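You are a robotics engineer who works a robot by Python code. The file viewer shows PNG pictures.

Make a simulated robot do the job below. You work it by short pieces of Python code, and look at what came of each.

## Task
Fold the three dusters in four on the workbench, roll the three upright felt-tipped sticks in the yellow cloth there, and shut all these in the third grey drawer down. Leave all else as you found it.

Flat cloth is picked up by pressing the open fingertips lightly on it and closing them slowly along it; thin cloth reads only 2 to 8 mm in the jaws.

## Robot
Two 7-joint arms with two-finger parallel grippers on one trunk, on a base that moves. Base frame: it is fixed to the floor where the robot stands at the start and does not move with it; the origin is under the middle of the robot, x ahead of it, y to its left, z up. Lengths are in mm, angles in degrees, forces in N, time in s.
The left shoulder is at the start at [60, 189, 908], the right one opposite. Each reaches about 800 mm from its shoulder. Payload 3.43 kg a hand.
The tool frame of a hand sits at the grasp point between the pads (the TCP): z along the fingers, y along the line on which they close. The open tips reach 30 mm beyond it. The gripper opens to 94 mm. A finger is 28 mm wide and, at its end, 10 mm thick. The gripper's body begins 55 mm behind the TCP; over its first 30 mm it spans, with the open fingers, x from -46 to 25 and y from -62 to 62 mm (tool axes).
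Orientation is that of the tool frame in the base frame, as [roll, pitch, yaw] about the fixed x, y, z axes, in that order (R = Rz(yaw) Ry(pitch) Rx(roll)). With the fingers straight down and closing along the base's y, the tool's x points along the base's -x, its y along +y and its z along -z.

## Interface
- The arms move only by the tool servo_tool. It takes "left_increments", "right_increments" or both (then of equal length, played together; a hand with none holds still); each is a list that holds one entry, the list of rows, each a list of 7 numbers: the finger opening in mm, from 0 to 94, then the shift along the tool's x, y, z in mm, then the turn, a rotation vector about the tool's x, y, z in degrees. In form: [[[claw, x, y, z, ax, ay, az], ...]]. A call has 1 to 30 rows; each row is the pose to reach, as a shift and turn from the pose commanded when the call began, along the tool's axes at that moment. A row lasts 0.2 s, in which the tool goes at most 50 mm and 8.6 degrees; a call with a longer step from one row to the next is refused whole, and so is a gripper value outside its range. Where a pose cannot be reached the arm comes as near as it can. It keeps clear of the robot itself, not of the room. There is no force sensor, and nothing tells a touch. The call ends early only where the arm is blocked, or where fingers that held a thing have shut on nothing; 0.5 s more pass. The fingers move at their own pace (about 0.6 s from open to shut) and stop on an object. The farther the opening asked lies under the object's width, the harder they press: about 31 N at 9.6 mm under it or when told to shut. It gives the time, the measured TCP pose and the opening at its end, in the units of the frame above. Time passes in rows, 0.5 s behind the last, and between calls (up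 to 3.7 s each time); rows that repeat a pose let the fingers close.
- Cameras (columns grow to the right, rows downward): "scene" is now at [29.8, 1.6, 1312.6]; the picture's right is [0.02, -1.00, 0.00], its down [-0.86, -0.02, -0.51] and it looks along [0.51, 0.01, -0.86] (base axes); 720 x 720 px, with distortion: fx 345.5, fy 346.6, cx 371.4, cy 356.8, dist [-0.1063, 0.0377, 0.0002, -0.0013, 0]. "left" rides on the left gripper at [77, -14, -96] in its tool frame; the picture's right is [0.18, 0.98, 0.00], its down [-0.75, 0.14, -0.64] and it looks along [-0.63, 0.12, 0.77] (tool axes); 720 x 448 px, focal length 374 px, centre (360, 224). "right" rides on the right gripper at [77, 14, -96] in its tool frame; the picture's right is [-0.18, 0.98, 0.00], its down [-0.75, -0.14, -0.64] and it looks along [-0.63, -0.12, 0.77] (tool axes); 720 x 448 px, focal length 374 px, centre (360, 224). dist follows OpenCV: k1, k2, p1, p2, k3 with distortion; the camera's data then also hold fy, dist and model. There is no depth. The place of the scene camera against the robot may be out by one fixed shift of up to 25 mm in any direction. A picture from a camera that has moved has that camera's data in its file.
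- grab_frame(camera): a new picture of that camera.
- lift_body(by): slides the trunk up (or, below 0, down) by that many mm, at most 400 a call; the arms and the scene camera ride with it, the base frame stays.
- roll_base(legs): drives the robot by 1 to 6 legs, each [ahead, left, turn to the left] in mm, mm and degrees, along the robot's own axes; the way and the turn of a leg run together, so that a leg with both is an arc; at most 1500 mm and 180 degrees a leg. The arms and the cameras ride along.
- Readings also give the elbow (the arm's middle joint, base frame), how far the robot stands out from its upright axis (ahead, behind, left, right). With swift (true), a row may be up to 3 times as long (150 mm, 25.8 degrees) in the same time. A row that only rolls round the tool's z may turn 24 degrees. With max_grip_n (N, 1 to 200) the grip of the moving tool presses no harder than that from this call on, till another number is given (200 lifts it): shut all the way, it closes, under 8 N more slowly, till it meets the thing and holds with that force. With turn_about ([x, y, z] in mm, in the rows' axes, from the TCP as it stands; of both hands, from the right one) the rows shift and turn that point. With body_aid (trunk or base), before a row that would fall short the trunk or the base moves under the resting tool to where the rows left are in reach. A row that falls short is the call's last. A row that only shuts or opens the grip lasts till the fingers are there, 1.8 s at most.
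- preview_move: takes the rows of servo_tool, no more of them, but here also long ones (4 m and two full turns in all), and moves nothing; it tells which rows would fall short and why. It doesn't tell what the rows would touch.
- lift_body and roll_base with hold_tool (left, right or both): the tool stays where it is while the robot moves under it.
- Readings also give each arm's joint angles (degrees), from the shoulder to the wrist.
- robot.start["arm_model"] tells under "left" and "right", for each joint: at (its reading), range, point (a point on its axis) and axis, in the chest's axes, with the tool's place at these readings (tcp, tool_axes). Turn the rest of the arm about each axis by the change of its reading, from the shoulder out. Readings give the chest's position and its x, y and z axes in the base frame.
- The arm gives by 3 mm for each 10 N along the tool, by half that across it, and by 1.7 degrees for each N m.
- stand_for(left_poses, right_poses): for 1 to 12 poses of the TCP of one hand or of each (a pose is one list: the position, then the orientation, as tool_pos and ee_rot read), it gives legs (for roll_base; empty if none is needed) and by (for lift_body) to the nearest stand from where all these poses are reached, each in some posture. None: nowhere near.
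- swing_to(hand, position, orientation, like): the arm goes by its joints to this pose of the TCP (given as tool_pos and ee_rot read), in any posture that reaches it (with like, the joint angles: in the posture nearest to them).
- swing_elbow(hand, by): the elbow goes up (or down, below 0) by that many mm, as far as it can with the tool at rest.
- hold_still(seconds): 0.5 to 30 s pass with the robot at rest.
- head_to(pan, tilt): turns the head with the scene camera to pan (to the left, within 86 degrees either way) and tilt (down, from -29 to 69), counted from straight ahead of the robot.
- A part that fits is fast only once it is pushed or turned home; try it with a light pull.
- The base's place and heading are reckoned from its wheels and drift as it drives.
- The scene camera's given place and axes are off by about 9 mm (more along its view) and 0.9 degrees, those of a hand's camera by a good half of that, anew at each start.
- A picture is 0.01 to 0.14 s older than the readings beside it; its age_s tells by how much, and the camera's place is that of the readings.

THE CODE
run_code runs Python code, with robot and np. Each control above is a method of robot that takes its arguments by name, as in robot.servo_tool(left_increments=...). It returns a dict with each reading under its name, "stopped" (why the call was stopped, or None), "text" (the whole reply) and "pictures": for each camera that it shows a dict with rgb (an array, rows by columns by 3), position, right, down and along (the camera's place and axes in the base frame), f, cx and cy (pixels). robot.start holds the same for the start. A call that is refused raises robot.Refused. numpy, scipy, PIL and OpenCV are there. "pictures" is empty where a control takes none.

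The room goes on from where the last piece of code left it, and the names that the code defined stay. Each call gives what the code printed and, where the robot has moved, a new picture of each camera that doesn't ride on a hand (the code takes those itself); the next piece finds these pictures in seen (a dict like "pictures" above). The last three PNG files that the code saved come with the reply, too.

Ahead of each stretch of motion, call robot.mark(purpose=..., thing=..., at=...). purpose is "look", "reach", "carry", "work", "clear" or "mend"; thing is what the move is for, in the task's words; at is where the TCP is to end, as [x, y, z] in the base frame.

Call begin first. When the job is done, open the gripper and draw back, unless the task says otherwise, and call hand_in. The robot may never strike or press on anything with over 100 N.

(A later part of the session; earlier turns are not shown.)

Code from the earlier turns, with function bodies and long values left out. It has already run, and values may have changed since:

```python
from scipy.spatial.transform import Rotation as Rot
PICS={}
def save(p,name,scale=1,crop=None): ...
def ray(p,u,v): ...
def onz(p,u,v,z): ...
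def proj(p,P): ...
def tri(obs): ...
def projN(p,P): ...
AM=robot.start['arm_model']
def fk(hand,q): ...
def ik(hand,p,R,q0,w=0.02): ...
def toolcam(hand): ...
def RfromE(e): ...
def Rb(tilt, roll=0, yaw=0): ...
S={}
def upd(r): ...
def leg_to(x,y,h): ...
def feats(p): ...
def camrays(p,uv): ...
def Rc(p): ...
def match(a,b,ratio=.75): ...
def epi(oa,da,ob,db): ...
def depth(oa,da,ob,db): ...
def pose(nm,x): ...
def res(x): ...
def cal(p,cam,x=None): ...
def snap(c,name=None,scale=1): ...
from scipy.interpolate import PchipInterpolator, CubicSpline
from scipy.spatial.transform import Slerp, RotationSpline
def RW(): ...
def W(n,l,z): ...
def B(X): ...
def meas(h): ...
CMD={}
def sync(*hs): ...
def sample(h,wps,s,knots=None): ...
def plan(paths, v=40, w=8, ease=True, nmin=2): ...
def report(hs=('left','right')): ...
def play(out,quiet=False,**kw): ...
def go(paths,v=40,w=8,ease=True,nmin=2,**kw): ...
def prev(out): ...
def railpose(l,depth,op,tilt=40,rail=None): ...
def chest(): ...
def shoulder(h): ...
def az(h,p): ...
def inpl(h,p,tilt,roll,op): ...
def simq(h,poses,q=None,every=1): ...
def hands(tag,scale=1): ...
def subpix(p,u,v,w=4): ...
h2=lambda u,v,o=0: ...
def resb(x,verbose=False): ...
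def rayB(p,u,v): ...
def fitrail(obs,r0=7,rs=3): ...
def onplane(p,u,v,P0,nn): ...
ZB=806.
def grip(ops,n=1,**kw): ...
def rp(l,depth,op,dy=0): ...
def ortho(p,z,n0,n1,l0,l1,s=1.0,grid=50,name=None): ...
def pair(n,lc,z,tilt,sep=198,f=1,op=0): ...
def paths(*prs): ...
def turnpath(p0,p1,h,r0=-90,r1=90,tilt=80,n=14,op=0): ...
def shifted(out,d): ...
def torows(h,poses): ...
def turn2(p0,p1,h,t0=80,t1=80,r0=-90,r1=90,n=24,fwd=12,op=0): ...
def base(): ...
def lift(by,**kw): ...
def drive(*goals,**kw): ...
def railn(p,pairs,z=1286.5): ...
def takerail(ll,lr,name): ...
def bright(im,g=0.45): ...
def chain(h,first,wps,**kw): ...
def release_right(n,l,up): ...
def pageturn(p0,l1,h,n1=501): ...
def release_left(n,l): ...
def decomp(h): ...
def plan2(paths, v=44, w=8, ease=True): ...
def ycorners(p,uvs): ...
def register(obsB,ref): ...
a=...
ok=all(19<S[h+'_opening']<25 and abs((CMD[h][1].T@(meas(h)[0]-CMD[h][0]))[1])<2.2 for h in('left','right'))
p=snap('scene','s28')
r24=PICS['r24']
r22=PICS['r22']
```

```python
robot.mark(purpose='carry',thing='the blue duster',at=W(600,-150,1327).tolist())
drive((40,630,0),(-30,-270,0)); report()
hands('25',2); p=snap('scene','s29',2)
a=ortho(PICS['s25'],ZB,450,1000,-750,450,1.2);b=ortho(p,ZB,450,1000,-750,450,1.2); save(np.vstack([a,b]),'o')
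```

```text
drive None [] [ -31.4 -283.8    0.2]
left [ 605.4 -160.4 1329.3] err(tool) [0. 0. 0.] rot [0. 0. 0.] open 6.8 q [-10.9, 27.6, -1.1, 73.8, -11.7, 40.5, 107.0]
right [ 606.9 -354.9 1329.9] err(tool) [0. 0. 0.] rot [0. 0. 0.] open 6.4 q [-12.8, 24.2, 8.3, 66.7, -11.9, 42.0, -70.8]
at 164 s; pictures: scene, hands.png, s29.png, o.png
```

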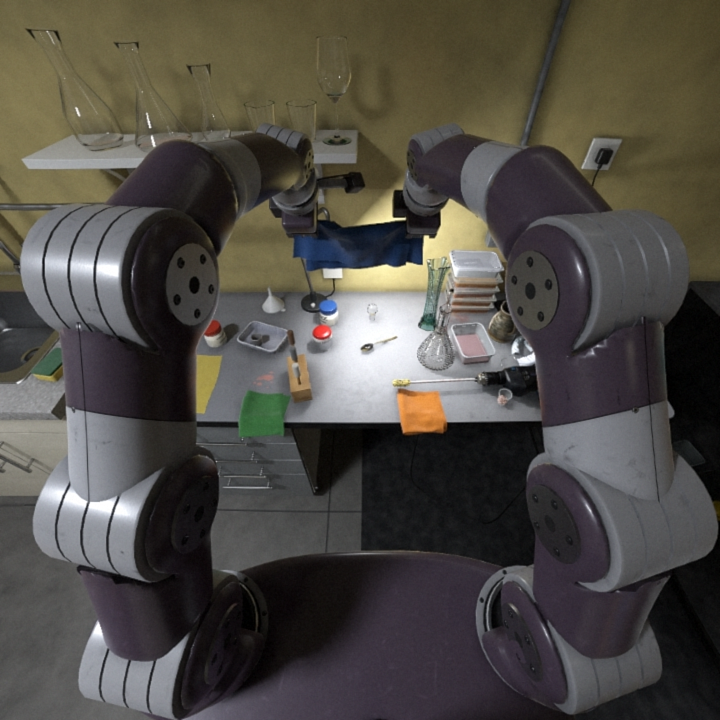

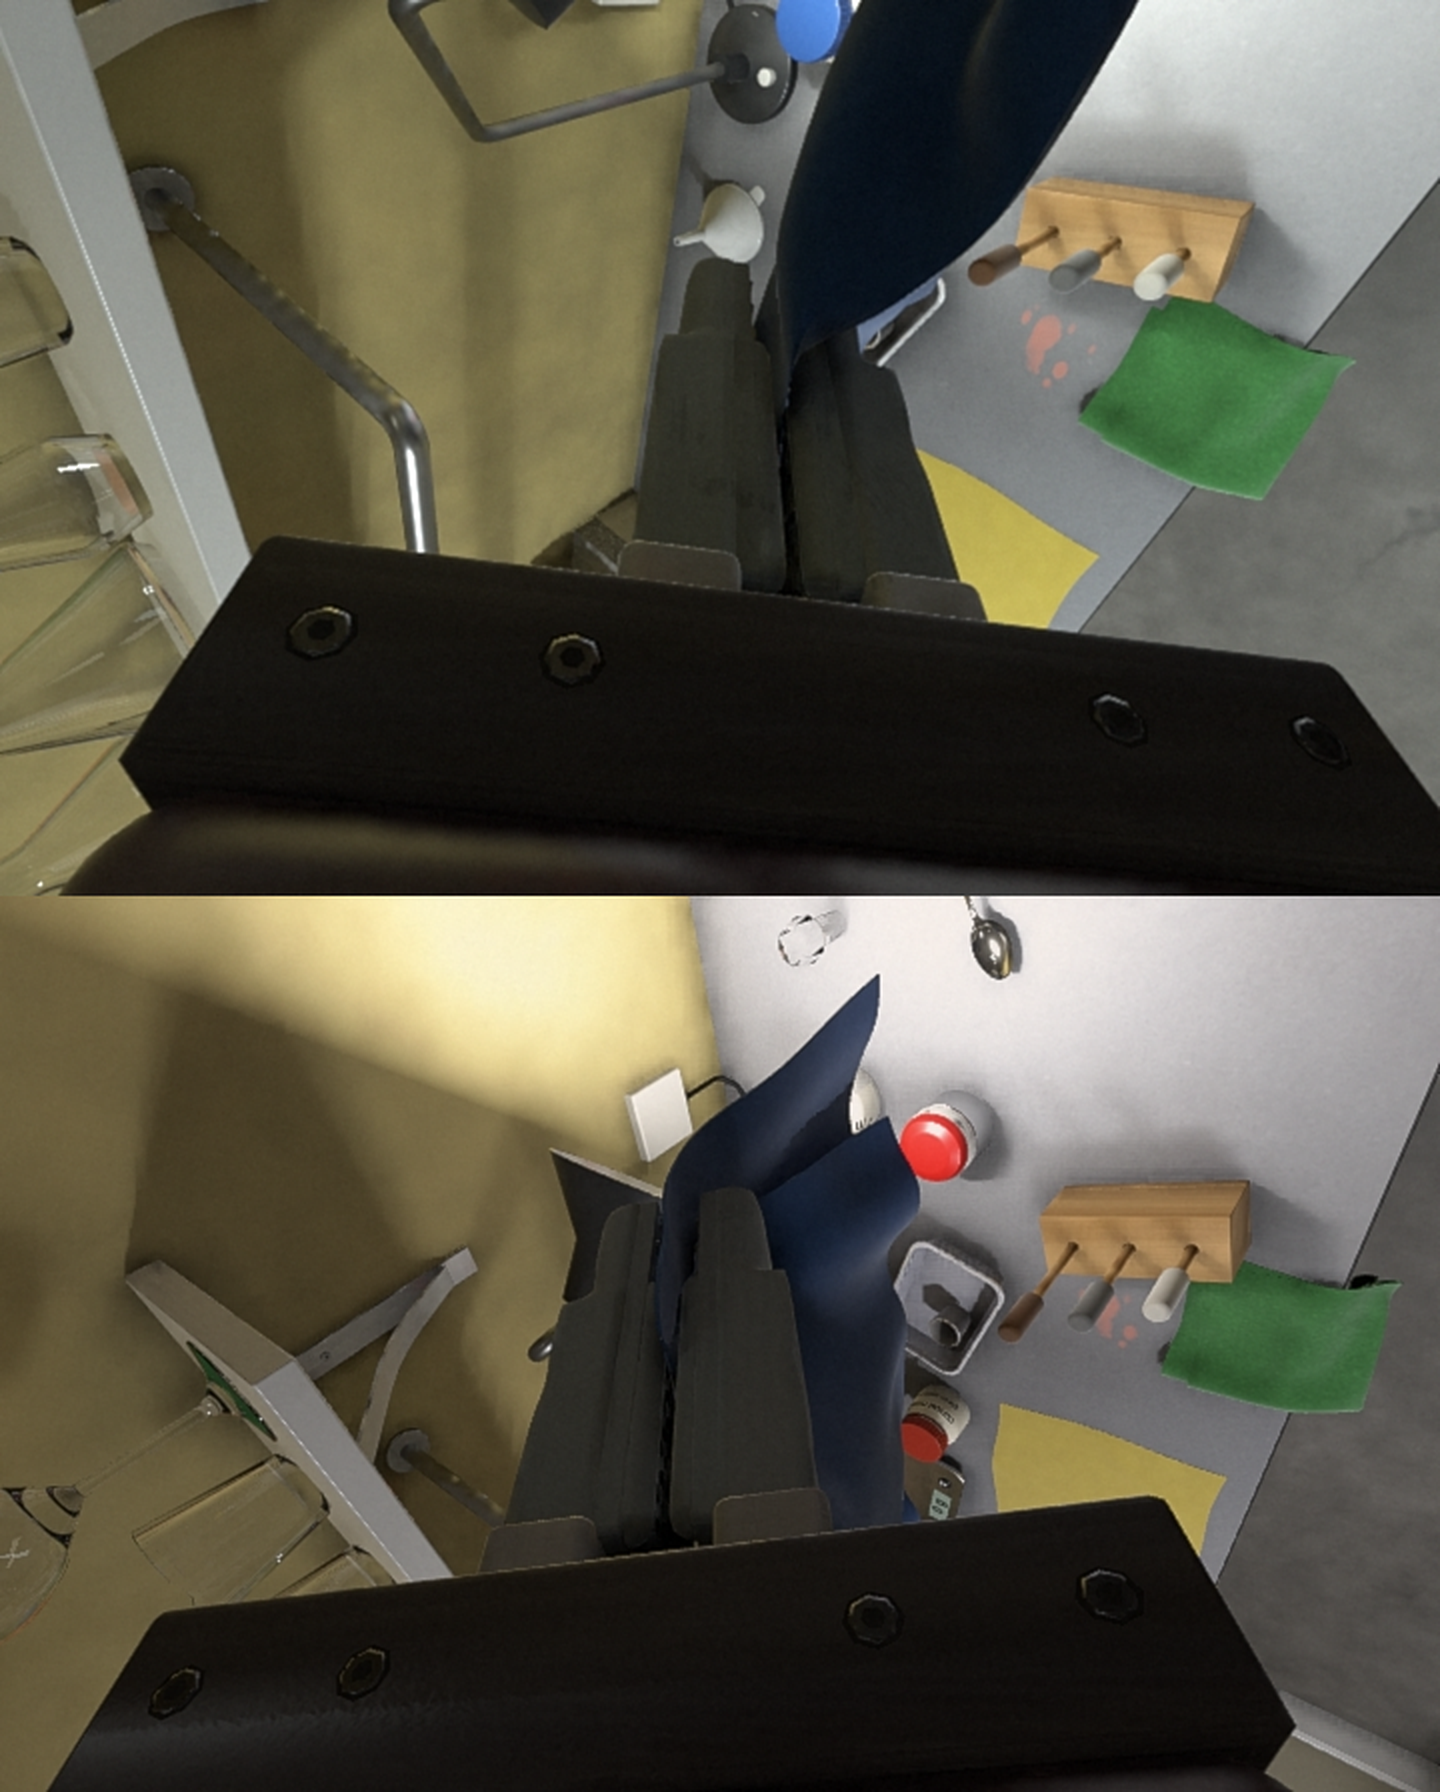

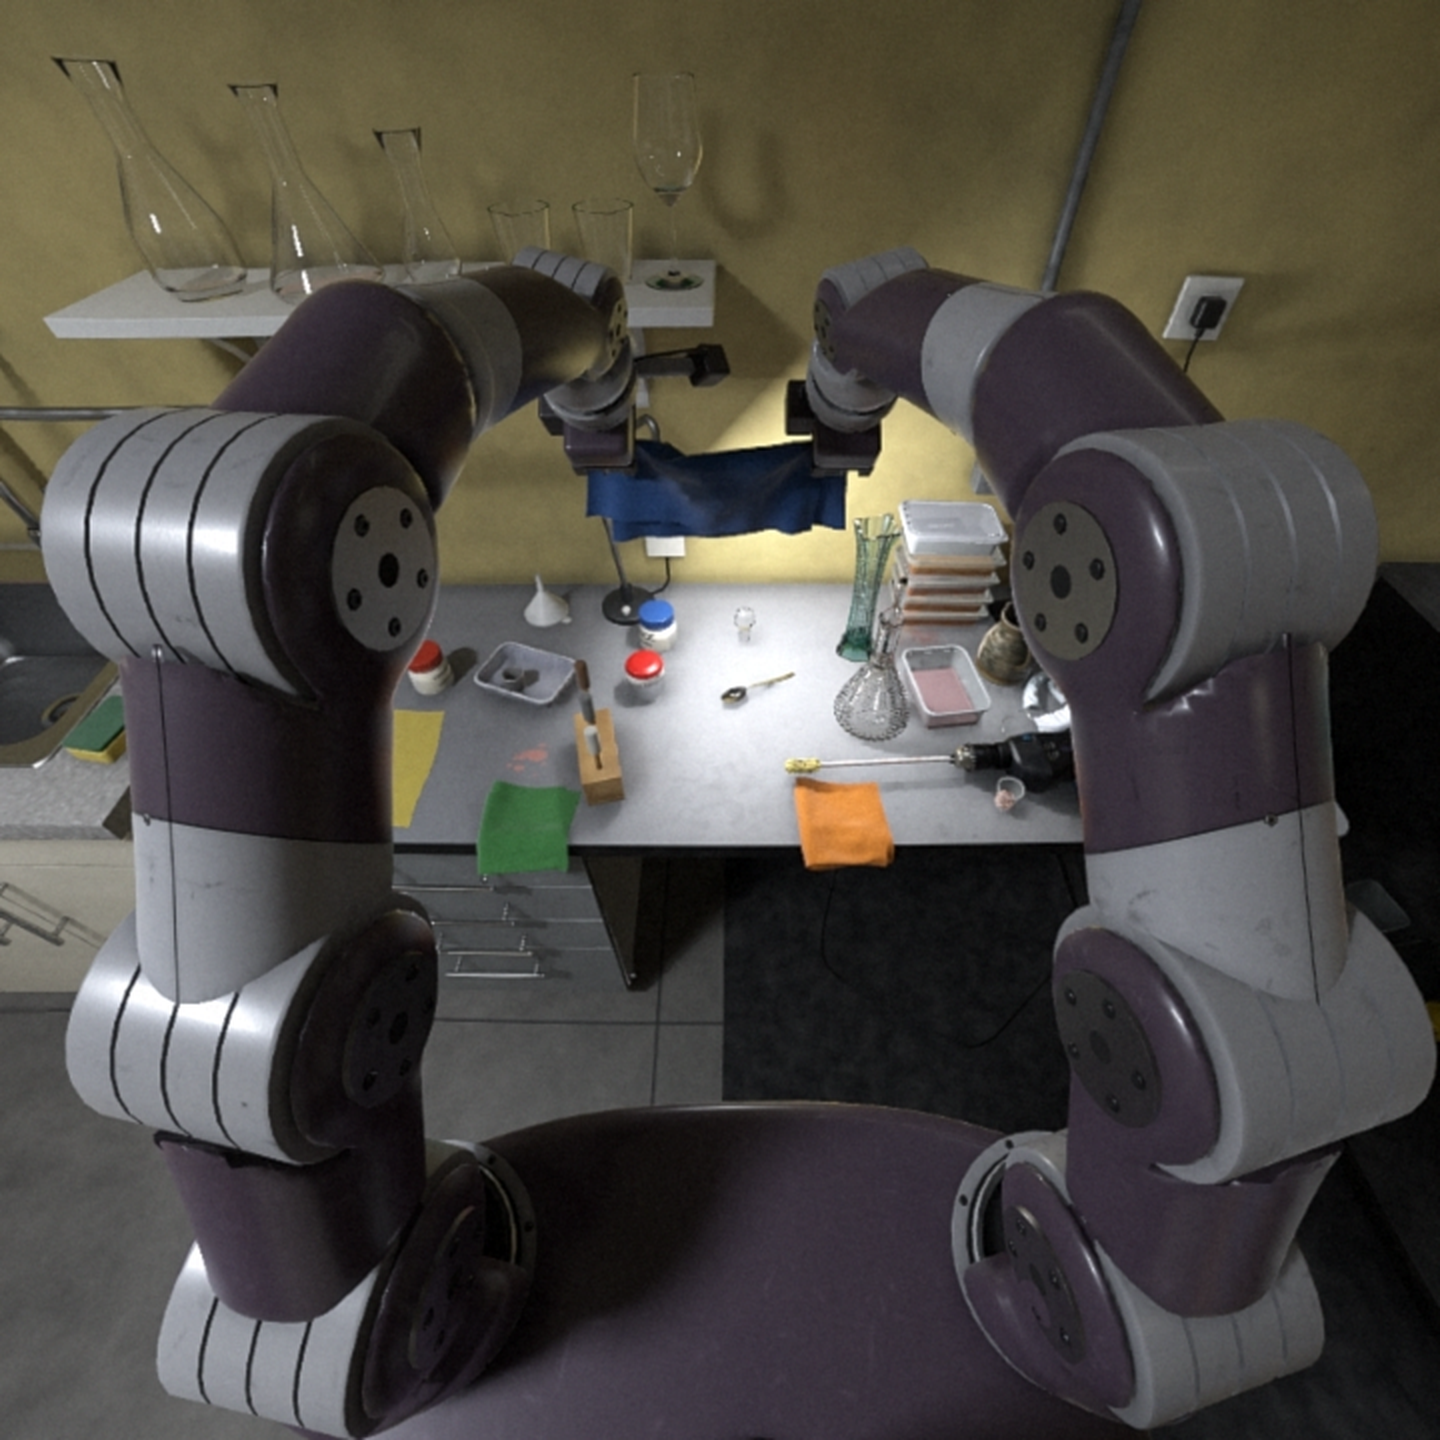

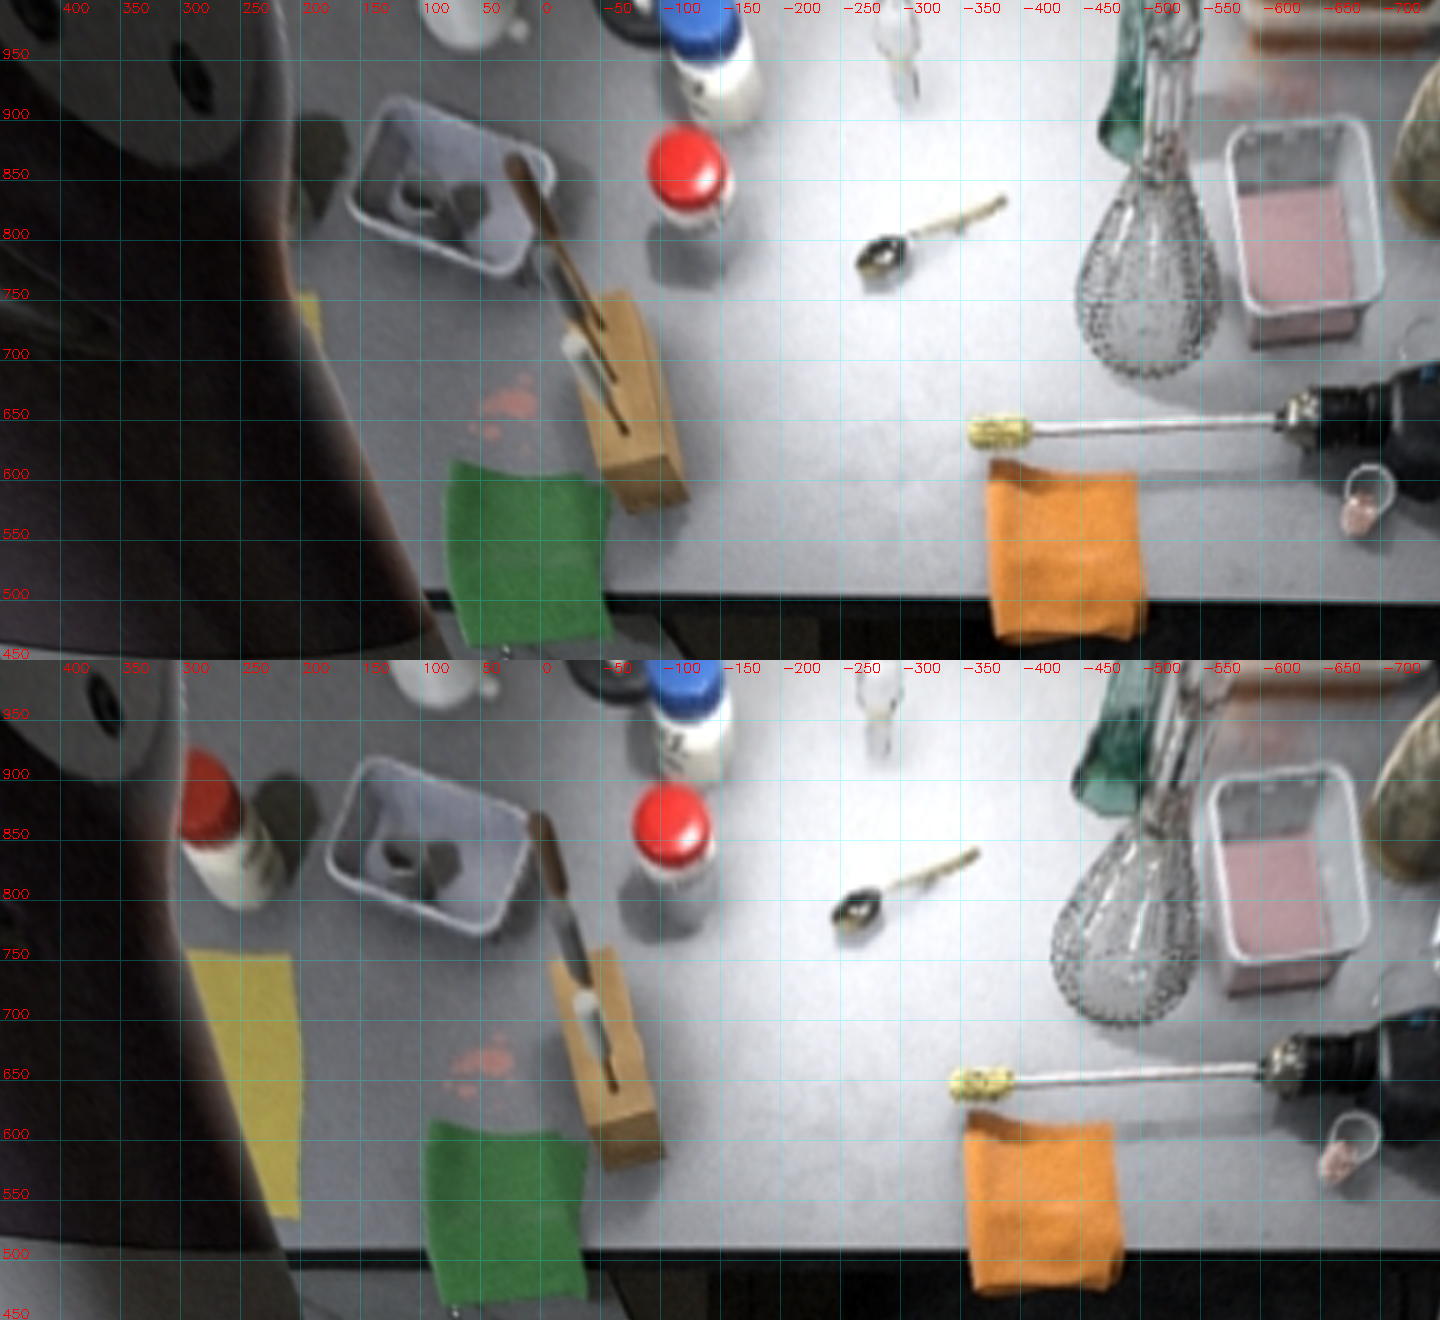

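```python
def two(pl_,pr_,tilt,yaw,op=0,f=None):
    return {'left':(np.array(pl_,float),Rb(tilt,-90,yaw if f is None else f*az('left',pl_)),op),'right':(np.array(pr_,float),Rb(tilt,-90,yaw if f is None else f*az('right',pr_)),op)}
pl=plan2({'left':[[520,-158,1310,42,-90,None,0],[475,-150,1220,45,-90,None,0],[480,-143,1100,52,-90,None,0],[545,-138,1000,66,-90,-7,0],[600,-136,935,78,-90,-7,0]],
         'right':[[520,-350,1310,42,-90,None,0],[475,-341,1220,45,-90,None,0],[470,-334,1100,52,-90,None,0],[525,-331,1005,66,-90,3,0],[570,-332,945,78,-90,-7,0]]},v=42)
prev(pl)
robot.mark(purpose='carry',thing='the blue duster',at=W(600,-136,935).tolist())
```

```text
left hand would fall short: row 7, 9, 10, 11, 12, 13, 14, 15, 16 (row 7: joint 2 at its end (1 is at the shoulder); short by 17.0 mm and 1.0 degrees; another posture of the arm reaches the last pose; with body_aid the robot looks for a place from which the rows are in reach)
right hand would fall short: row 7, 9 (row 7: joint 2 at its end (1 is at the shoulder); short by 8.0 mm and 1.0 degrees; another posture of the arm reaches the last pose; with body_aid the robot looks for a place from which the rows are in reach)
at 169 s; pictures: scene
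```

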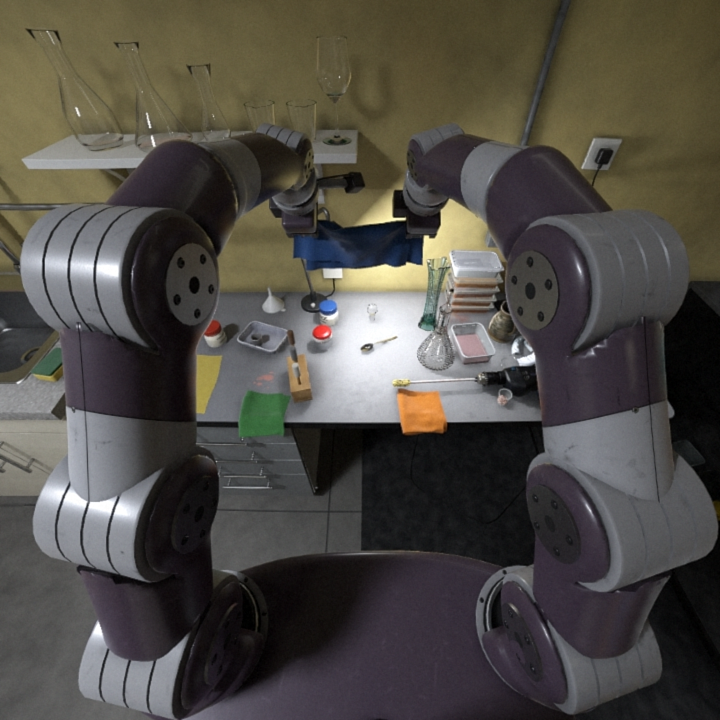

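```python
pl=plan2({'left':[[565,-158,1300,42,-90,None,0],[535,-150,1210,45,-90,None,0],[530,-143,1100,52,-90,None,0],[560,-138,1000,66,-90,-7,0],[600,-136,935,78,-90,-7,0]],
         'right':[[565,-350,1300,42,-90,None,0],[532,-341,1210,45,-90,None,0],[520,-334,1100,52,-90,None,0],[540,-331,1005,66,-90,3,0],[570,-332,945,78,-90,-7,0]]},v=42)
prev(pl)
for h in pl: simq(h,pl[h],every=2)
```

```text
left hand would fall short: row 7, 9, 10, 11, 12, 13, 14 (row 7: joint 2 at its end (1 is at the shoulder); short by 4.0 mm and 0.0 degrees; another posture of the arm reaches the last pose; with body_aid the robot looks for a place from which the rows are in reach)
right hand would fall short: row 8 (row 8: joint 2, 3 at its end (1 is at the shoulder); short by 35.0 mm and 3.0 degrees; another posture of the arm reaches the last pose; with body_aid the robot looks for a place from which the rows are in reach)
left 0 [ 592. -160. 1323.] [-10  24   1  79  -8  36 102] 0.0
left 2 [ 552. -156. 1275.] [-9 15  7 96 -2 19 92] 0.0
left 4 [ 534. -149. 1198.] [ -8  19   6 112  12  -2  78] 0.1
left 6 [ 530. -144. 1119.] [ -7  26  14 115   1 -24  89] 0.0
left 8 [ 542. -140. 1043.] [ -6  39  22 109   0 -48  89] 0.0
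left 10 [ 574. -137.  972.] [ -5  58  24  93  -2 -66  90] 0.0
left 12 [ 600. -136.  935.] [ -4  71  23  80  -3 -71  90] 0.0
right 0 [ 593. -354. 1323.] [-12  20  10  72  -8  37 -78] 0.0
right 2 [ 551. -347. 1275.] [-12  10  19  88   2  20 -91] 0.0
right 4 [ 530. -340. 1198.] [ -13    4   36   92   10    3 -100] 0.1
right 6 [ 521. -335. 1119.] [-14   9  44  95  -1 -19 -88] 0.0
right 8 [ 528. -332. 1045.] [-17  21  52  88  10 -41 -93] 0.0
right 10 [ 550. -331.  979.] [-22  42  54  72  25 -60 -95] 0.0
right 12 [ 570. -332.  945.] [-24  57  49  60  34 -67 -97] 0.0
at 173 s; pictures: scene
```

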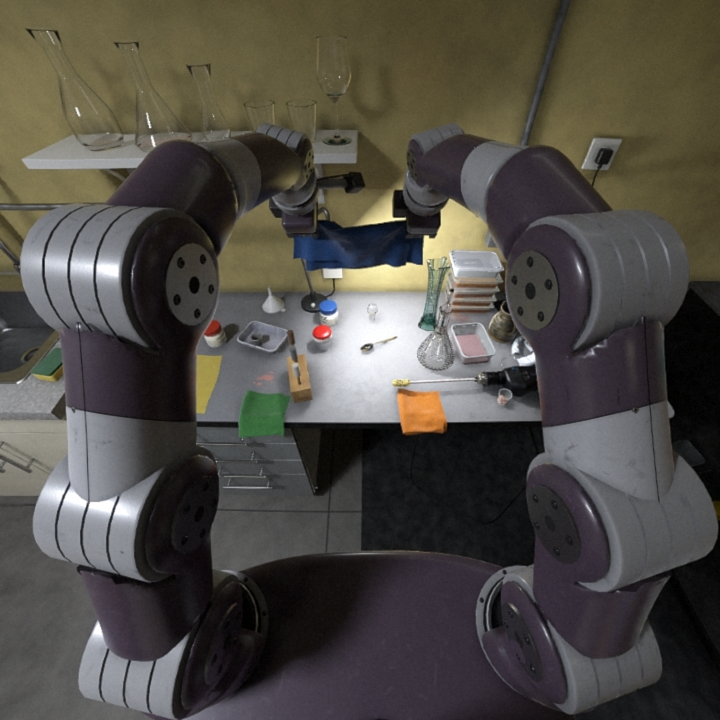

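```python
print(S['chest axes'])
def Rpl(h,p,tilt,roll,dyaw):
    c,Rch=chest(); d=Rch.T@(np.array(p)-c)-np.array(AM[h]['point'][1]); a=np.degrees(np.arctan2(d[1],d[0]))
    Rin=Rch@Rb(tilt,roll,a+dyaw); Rw=Rb(tilt,roll,az(h,p)+dyaw)
    return Rin,Rw
def plan2(paths,v=44,w=8,ease=True):
    A={};F={}
    for h,wps in paths.items():
        A[h]=np.array([[*decomp(h),0]]+[[*x[:5],0 if x[5] is None else x[5]-az(h,x[:3]),x[6],x[5] is None] for x in wps],float)
    seg=np.max([np.maximum(np.linalg.norm(np.diff(a[:,:3],axis=0),axis=1)/v,np.linalg.norm(np.diff(a[:,3:6],axis=0),axis=1)/w) for a in A.values()],axis=0).clip(.3)
    k=np.r_[0,np.cumsum(seg)]/seg.sum(); k[-1]=1; n=int(np.ceil(seg.sum()))+(2 if ease else 0)
    while True:
        vel=np.ones(n)
        if ease and n>=5: vel[0]=vel[-1]=.4; vel[1]=vel[-2]=.8
        s=np.clip(np.cumsum(vel)/vel.sum(),0,1); out={}; ok=True
        for h,a in A.items():
            X=PchipInterpolator(k,a)(s); out[h]=[]
            for x in X:
                Rin,Rw=Rpl(h,x[:3],x[3],x[4],x[5]); out[h].append((x[:3],Slerp([0,1],Rot.from_matrix([Rw,Rin]))(np.clip(x[7],0,1)).as_matrix(),x[6]))
            PP=np.vstack([CMD[h][0],X[:,:3]]); RR=Rot.from_matrix([CMD[h][1]]+[o[1] for o in out[h]])
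            if np.linalg.norm(np.diff(PP,axis=0),axis=1).max()>49 or np.degrees((RR[:-1].inv()*RR[1:]).magnitude()).max()>8.45: ok=False
        if ok: return out
        n+=1
        if n>200: raise Exception('no plan')
pl=plan2({'left':[[565,-158,1300,42,-90,None,0],[535,-150,1210,45,-90,None,0],[530,-143,1100,52,-90,None,0],[560,-138,1000,66,-90,-7,0],[600,-136,935,78,-90,-7,0]],
         'right':[[565,-350,1300,42,-90,None,0],[532,-341,1210,45,-90,None,0],[520,-334,1100,52,-90,None,0],[540,-331,1005,66,-90,3,0],[570,-332,945,78,-90,-7,0]]},v=42)
prev(pl)
for h in pl: simq(h,pl[h][2:7])
for h in('left','right'):
    c,Rch=chest(); pp,RR,_=fk(h,S[h+'_joint angles']); m=meas(h); print(h,c+Rch@pp-m[0],np.degrees(Rot.from_matrix(Rch@RR@m[1].T).as_rotvec()))
```

```text
[[0.9335, -0.3585, -0.0022], [0.3585, 0.9335, -0.0101], [0.0057, 0.0087, 0.9999]]
left hand would fall short: row 8, 9, 10, 11, 12, 13, 14 (row 8: joint 2 at its end (1 is at the shoulder); short by 37.0 mm and 4.0 degrees; another posture of the arm reaches the last pose; with body_aid the robot looks for a place from which the rows are in reach)
right hand would fall short: row 8 (row 8: joint 2, 3 at its end (1 is at the shoulder); short by 34.0 mm and 3.0 degrees; another posture of the arm reaches the last pose; with body_aid the robot looks for a place from which the rows are in reach)
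left 0 [ 552. -156. 1275.] [-8 15  8 96  0 19 90] 0.0
left 1 [ 539. -152. 1236.] [ -8  13  12 102   0   9  90] 0.0
left 2 [ 534. -149. 1198.] [ -8  14  16 106  -1  -1  91] 0.0
left 3 [ 532. -146. 1159.] [ -8  16  20 107   0 -11  90] 0.0
left 4 [ 530. -144. 1119.] [ -7  20  25 108   0 -23  90] 0.0
right 0 [ 551. -347. 1275.] [-12  10  19  88   0  21 -90] 0.0
right 1 [ 538. -343. 1236.] [-13   8  23  93   0  11 -90] 0.0
right 2 [ 530. -340. 1198.] [-13   8  28  97   1   1 -91] 0.0
right 3 [ 524. -337. 1158.] [-14  10  33  99   0  -9 -90] 0.0
right 4 [ 521. -335. 1119.] [-14  13  37  99   0 -20 -90] 0.0
left [-2.2 -0.4  2.8] [ 0.  -0.2 -0.1]
right [-2.6  0.5  1.5] [ 0.  -0.1  0. ]
at 178 s; pictures: scene
```

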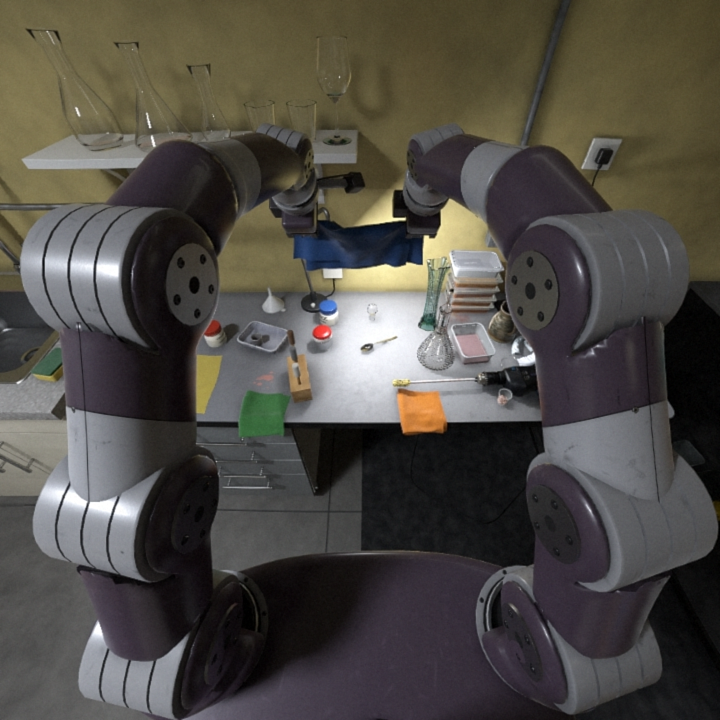

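```python
def prevs(out):
    o={h:ps if len(ps)<=30 else ps[::int(np.ceil(len(ps)/29))]+[ps[-1]] for h,ps in out.items()}
    return robot.preview_move(**{h+'_increments':torows(h,ps) for h,ps in o.items()})['text']
cands={}
for key,(n1,z1,t1,n2,z2,t2) in {'a':(580,1270,52,555,1150,66),'b':(560,1290,58,540,1160,72),'c':(540,1240,42,520,1130,68),'d':(590,1220,46,560,1110,70)}.items():
    c=plan2({'left':[[n1,-156,z1,t1,-90,None,0],[n2,-146,z2,t2,-90,None,0],[565,-138,1010,75,-90,-7,0],[600,-136,935,78,-90,-7,0]],
         'right':[[n1-2,-348,z1,t1,-90,None,0],[n2-8,-337,z2,t2,-90,None,0],[545,-331,1015,75,-90,3,0],[570,-332,945,78,-90,-7,0]]},v=42)
    cands[key]=c; print(key,len(c['left']),prevs(c)[:200])
```

```text
a 13 left hand would fall short: row 5, 6, 7, 8, 9, 10, 11, 12, 13 (row 5: joint 2 at its end (1 is at the shoulder); short by 17.0 mm and 2.0 degrees; another posture of the arm reaches the last pose; wit
b 14 left hand would fall short: row 5, 6, 7, 8, 9, 10, 11, 12, 13, 14 (row 5: joint 2 at its end (1 is at the shoulder); short by 28.0 mm and 4.0 degrees; another posture of the arm reaches the last pose;
c 16 left hand would fall short: row 7, 8, 9, 10, 11, 12, 13, 14, 15, 16 (row 7: joint 2 at its end (1 is at the shoulder); short by 20.0 mm and 6.0 degrees; another posture of the arm reaches the last pos
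d 14 left hand would fall short: row 7, 8, 9, 10, 11, 12, 13, 14 (row 7: joint 3 at its end (1 is at the shoulder); short by 31.0 mm and 8.0 degrees; another posture of the arm reaches the last pose; with
at 184 s; pictures: scene
```

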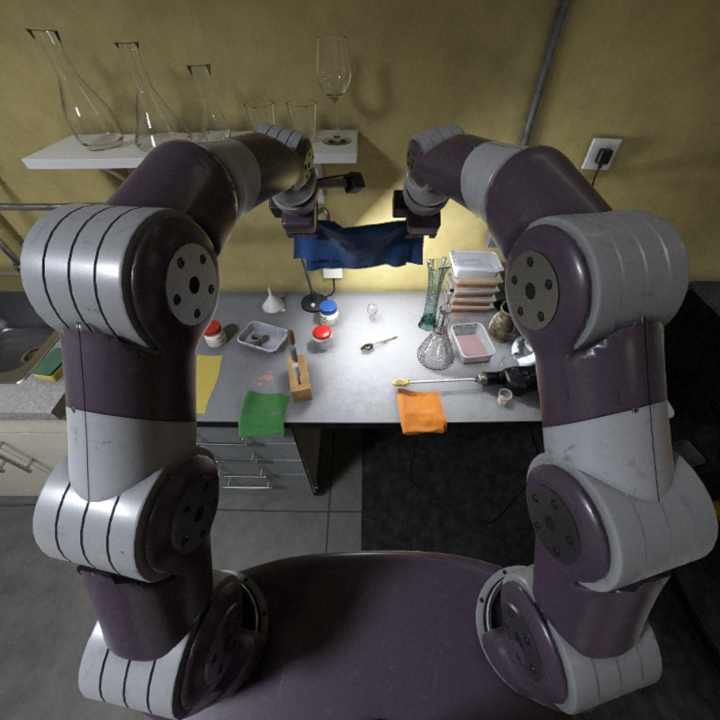

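```python
res_={}
def trial(f1,f2,n2):
    return plan(paths(pair(525,-257,1310,42,194,f1),pair(n2,-248,1220,45,192,f2),pair(n2,-240,1100,52,192,f2),two([545,-138,1000],[525,-331,1005],66,0,f=.7),two([600,-136,935],[570,-332,945],78,-7)),v=42)
for f1,f2,n2 in [(.8,1,475),(.8,.9,490),(1.2,1.1,490),(1,1,450)]:
    c=trial(f1,f2,n2); res_[(f1,f2,n2)]=c; t=prevs(c); print(f1,f2,n2,len(c['left']),[x[:110] for x in t.split('\n')])
```

```text
0.8 1 475 15 ['left hand would fall short: row 7, 8, 9, 10, 11, 12, 13, 14, 15 (row 7: joint 2 at its end (1 is at the should', 'right hand would fall short: row 7, 8, 9, 10, 11 (row 7: joint 2 at its end (1 is at the shoulder); short by 2']
0.8 0.9 490 15 ['right hand would fall short: row 7, 11 (row 7: joint 2 at its end (1 is at the shoulder); short by 6.0 mm and ']
1.2 1.1 490 15 ['left hand would fall short: row 7, 9, 10, 11, 12, 13, 14, 15 (row 7: joint 2 at its end (1 is at the shoulder)']
1 1 450 16 ['left hand would fall short: row 7, 8, 9, 10, 11, 12, 13, 14, 15, 16 (row 7: joint 2 at its end (1 is at the sh', 'right hand would fall short: row 7, 8, 9, 10, 11, 12 (row 7: joint 2 at its end (1 is at the shoulder); short ']
at 191 s; pictures: scene
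```

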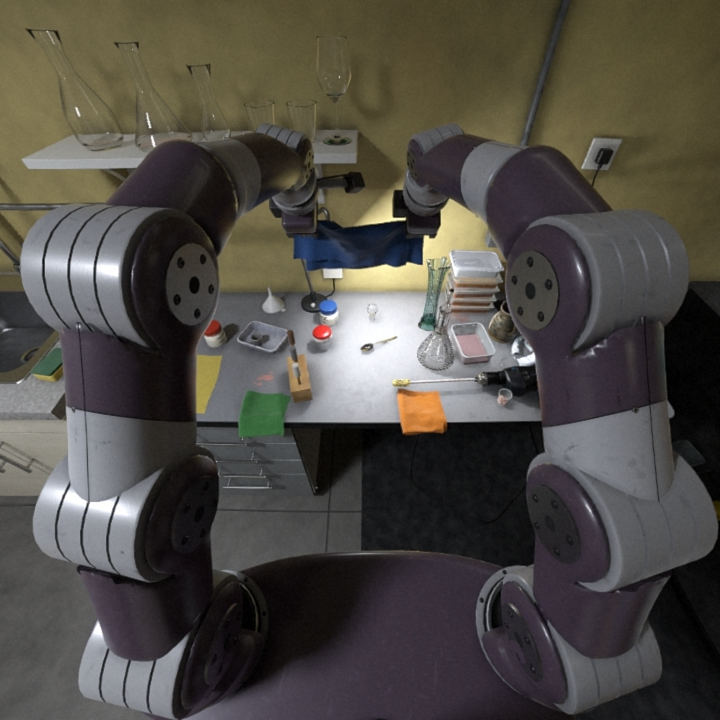

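```python
def trial2(dl,dr,n2=500):
    def y(h,p,d): return az(h,p)+d
    L=[[545,-158,1305],[n2,-150,1215],[n2,-143,1100]];Rr=[[545,-350,1305],[n2,-341,1215],[n2-5,-334,1100]]
    return plan2({'left':[[*p,t,-90,y('left',p,dl),0] for p,t in zip(L,(42,45,52))]+[[550,-138,1000,66,-90,-7,0],[600,-136,935,78,-90,-7,0]],
         'right':[[*p,t,-90,y('right',p,dr),0] for p,t in zip(Rr,(42,45,52))]+[[530,-331,1005,66,-90,3,0],[570,-332,945,78,-90,-7,0]]},v=42)
for d_ in (-6,-3,-1.5,0,1.5,3,6):
    t=prevs(trial2(d_,d_)); print(d_,[x[:95] for x in t.split('\n')])
```

```text
-6 ['left hand would fall short: row 10, 11, 12, 13, 14 (row 10: joint 3, 5 at its end (1 is at the ']
-3 ['left hand would fall short: row 10, 11, 12, 13, 14 (row 10: joint 3, 5 at its end (1 is at the ']
-1.5 ['left hand would fall short: row 7, 9, 10, 11, 12, 13, 14 (row 7: joint 2 at its end (1 is at th']
0 ['left hand would fall short: row 7, 8, 9, 10, 11, 12, 13, 14 (row 7: joint 2 at its end (1 is at', 'right hand would fall short: row 7 (row 7: joint 2 at its end (1 is at the shoulder); short by ']
1.5 ['every row is in reach']
3 ['left hand would fall short: row 8, 9, 10, 11, 12, 13, 14, 15 (row 8: joint 2, 7 at its end (1 i', 'right hand would fall short: row 8, 9, 10, 11, 12, 13, 14, 15 (row 8: joint 2 at its end (1 is ']
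6 ['left hand would fall short: row 8, 9, 10, 11, 12, 13, 14, 15, 16 (row 8: joint 2, 7 at its end ', 'right hand would fall short: row 9, 10, 11, 12, 13, 14, 15, 16 (row 9: joint 2, 7 at its end (1']
at 198 s; pictures: scene
```

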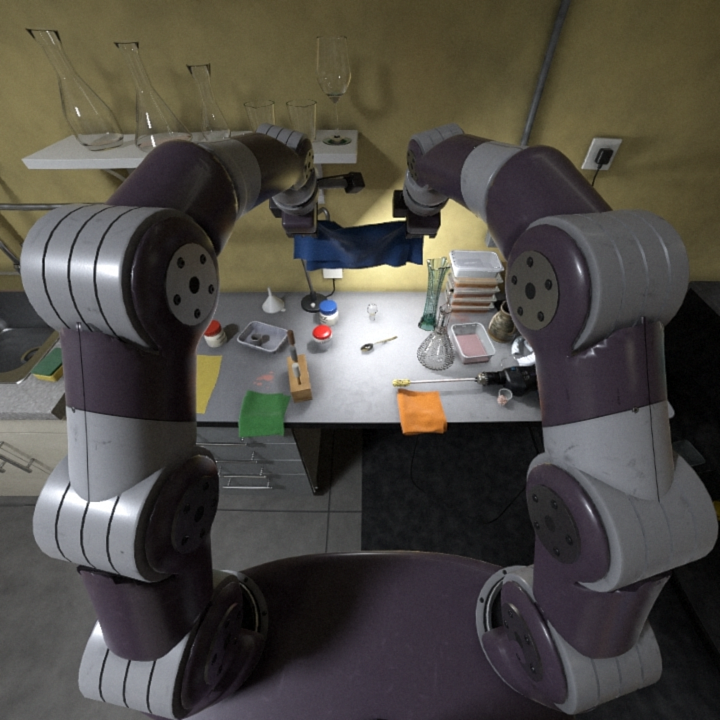

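```python
good={'left':[1.5],'right':[1.5]}
for d_ in (0.6,1.0,1.9,2.4):
    t=prevs(trial2(d_,d_)); print(d_,[x[:60] for x in t.split('\n')])
    for h in good:
        if h+' hand' not in t: good[h].append(d_)
dl,dr=[float(np.median(good[h])) for h in('left','right')]; print(dl,dr)
pl=trial2(dl,dr); t=prevs(pl); print(t)
if 'every' in t:
    robot.mark(purpose='carry',thing='the blue duster',at=W(600,-136,935).tolist())
    play(pl); hands('26',2); p=snap('scene','s30'); save(bright(p['rgb'][330:450,280:460],.7),'c',6)
```

```text
0.6 ['left hand would fall short: row 7, 8, 9, 10, 11, 12, 13, 14 ', 'right hand would fall short: row 7, 8, 9 (row 7: joint 2 at ']
1.0 ['every row is in reach']
1.9 ['left hand would fall short: row 7, 8, 9, 10, 11, 12, 13, 14 ', 'right hand would fall short: row 7, 8, 9, 10, 11, 12 (row 7:']
2.4 ['left hand would fall short: row 7, 8, 9, 10, 11, 12, 13, 14 ', 'right hand would fall short: row 7, 8, 9, 10, 11, 12, 13, 14']
1.25 1.25
every row is in reach
rows 14 t 208.8
left [ 600.7 -138.5  934.3] err(tool) [2.4 0.5 1.1] rot [-0.3  0.   0. ] open 6.8 q [-4.8, 64.6, 35.5, 70.7, -2.4, -68.6, 89.8]
right [ 571.  -334.5  942.5] err(tool) [2.3 2.2 1.7] rot [-0.  -0.3  0.1] open 6.4 q [-23.8, 59.3, 45.2, 63.8, 32.5, -68.1, -95.6]
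at 212 s; pictures: scene, hands.png, s30.png, c.png
```

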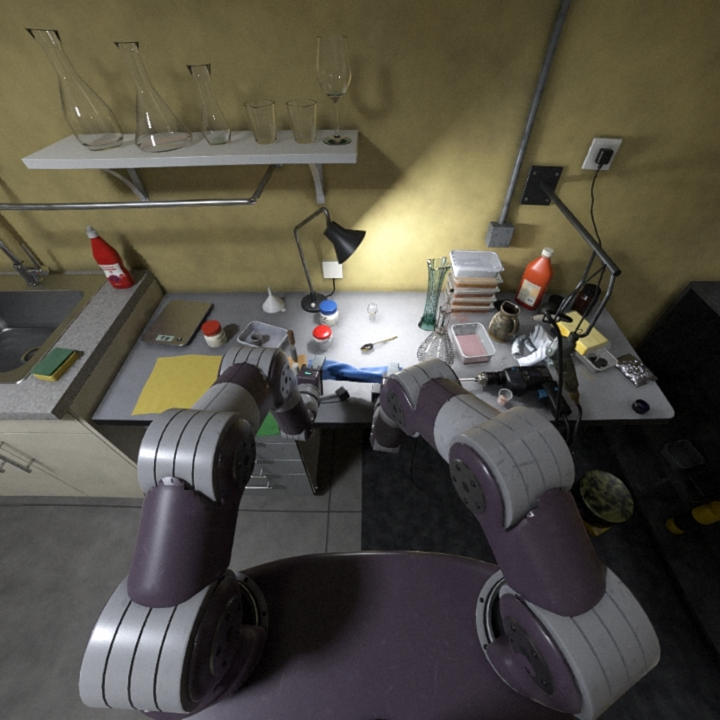

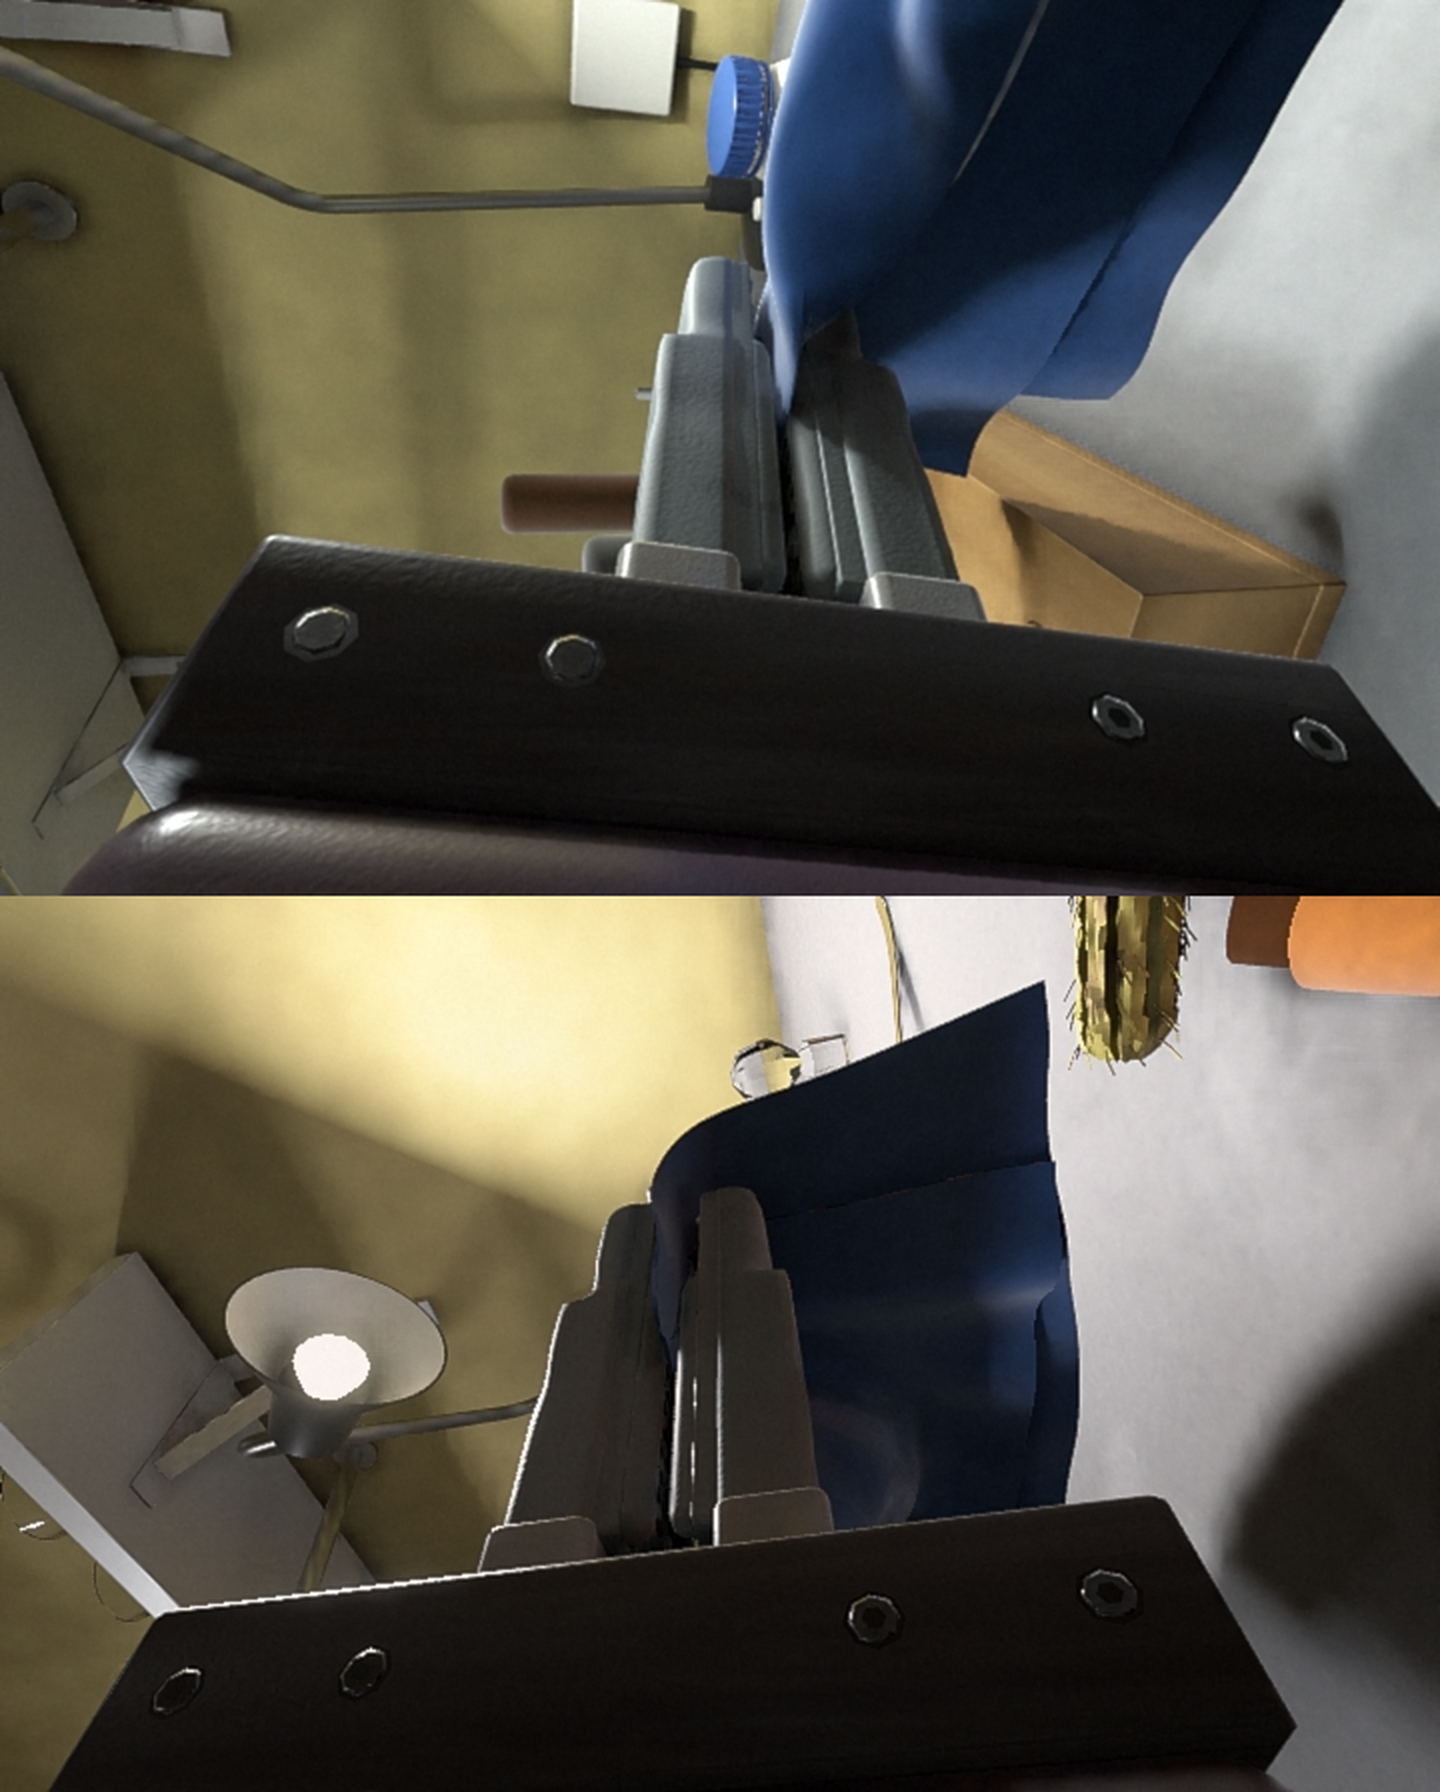

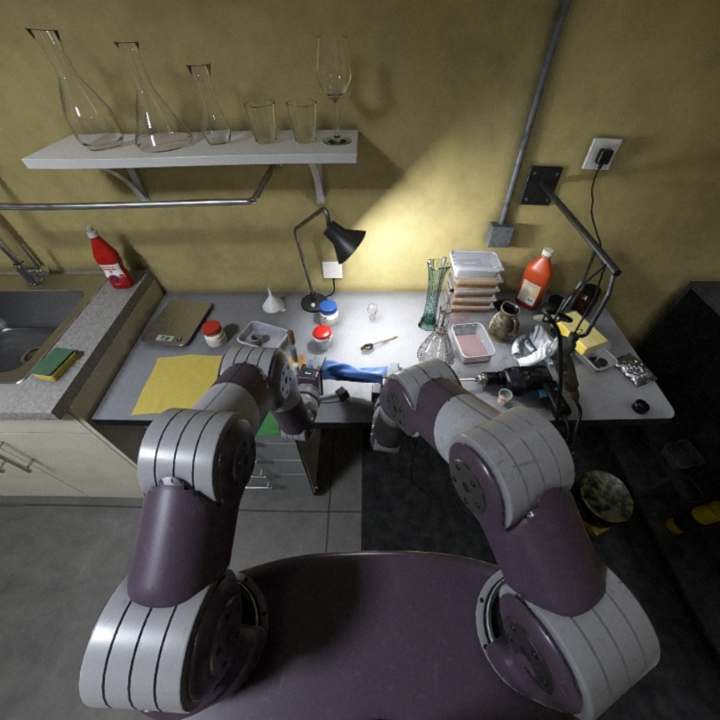

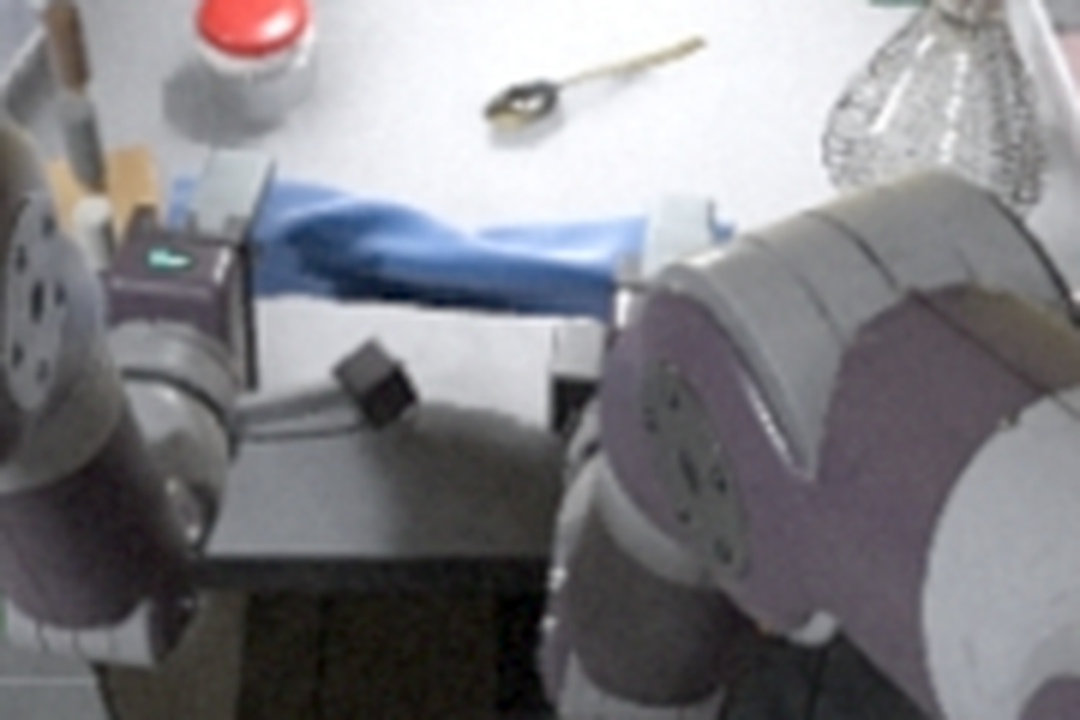

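```python
l26,r26=PICS['l26'],PICS['r26']; nn=np.array([np.cos(np.radians(7)),-np.sin(np.radians(7)),0])
print('L front',onplane(l26,*h2(965,477),[634,-140,0],nn),'L back',onplane(l26,*h2(1112,398),[638,-140,0],nn))
print('R front',onplane(r26,*h2(1055,1162,896),[603,-336,0],nn),'R back',onplane(r26,*h2(1044,981,896),[607,-336,0],nn))
pl=plan(paths(two([598,-138,910],[566,-334,918],78,-7),two([562,-134,862],[532,-331,876],79,-7),two([526,-130,832],[500,-327,846],80,-7)),v=13)
robot.mark(purpose='carry',thing='the blue duster',at=W(526,-130,832).tolist())
play(pl)
hands('27',2); p=snap('scene','s31'); save(bright(ortho(p,ZB+5,440,700,-440,-60,3,grid=20),.8),'o')
```

```text
L front [639.4 -96.4 859.9] L back [ 640.4 -120.7  825.1]
R front [ 603.5 -331.8  857.6] R back [ 603.  -368.8  861.3]
rows 13 t 215.6
left [ 526.2 -132.3  831.1] err(tool) [2.2 0.8 0.6] rot [-0.2  0.1  0. ] open 6.8 q [-4.5, 82.9, 39.2, 60.6, -2.7, -82.6, 89.3]
right [ 499.4 -328.7  844.5] err(tool) [ 1.8  1.5 -0.1] rot [-0.2 -0.2  0.2] open 6.4 q [-30.4, 78.0, 46.5, 53.8, 37.6, -78.5, -90.3]
at 216 s; pictures: scene, hands.png, s31.png, o.png
```

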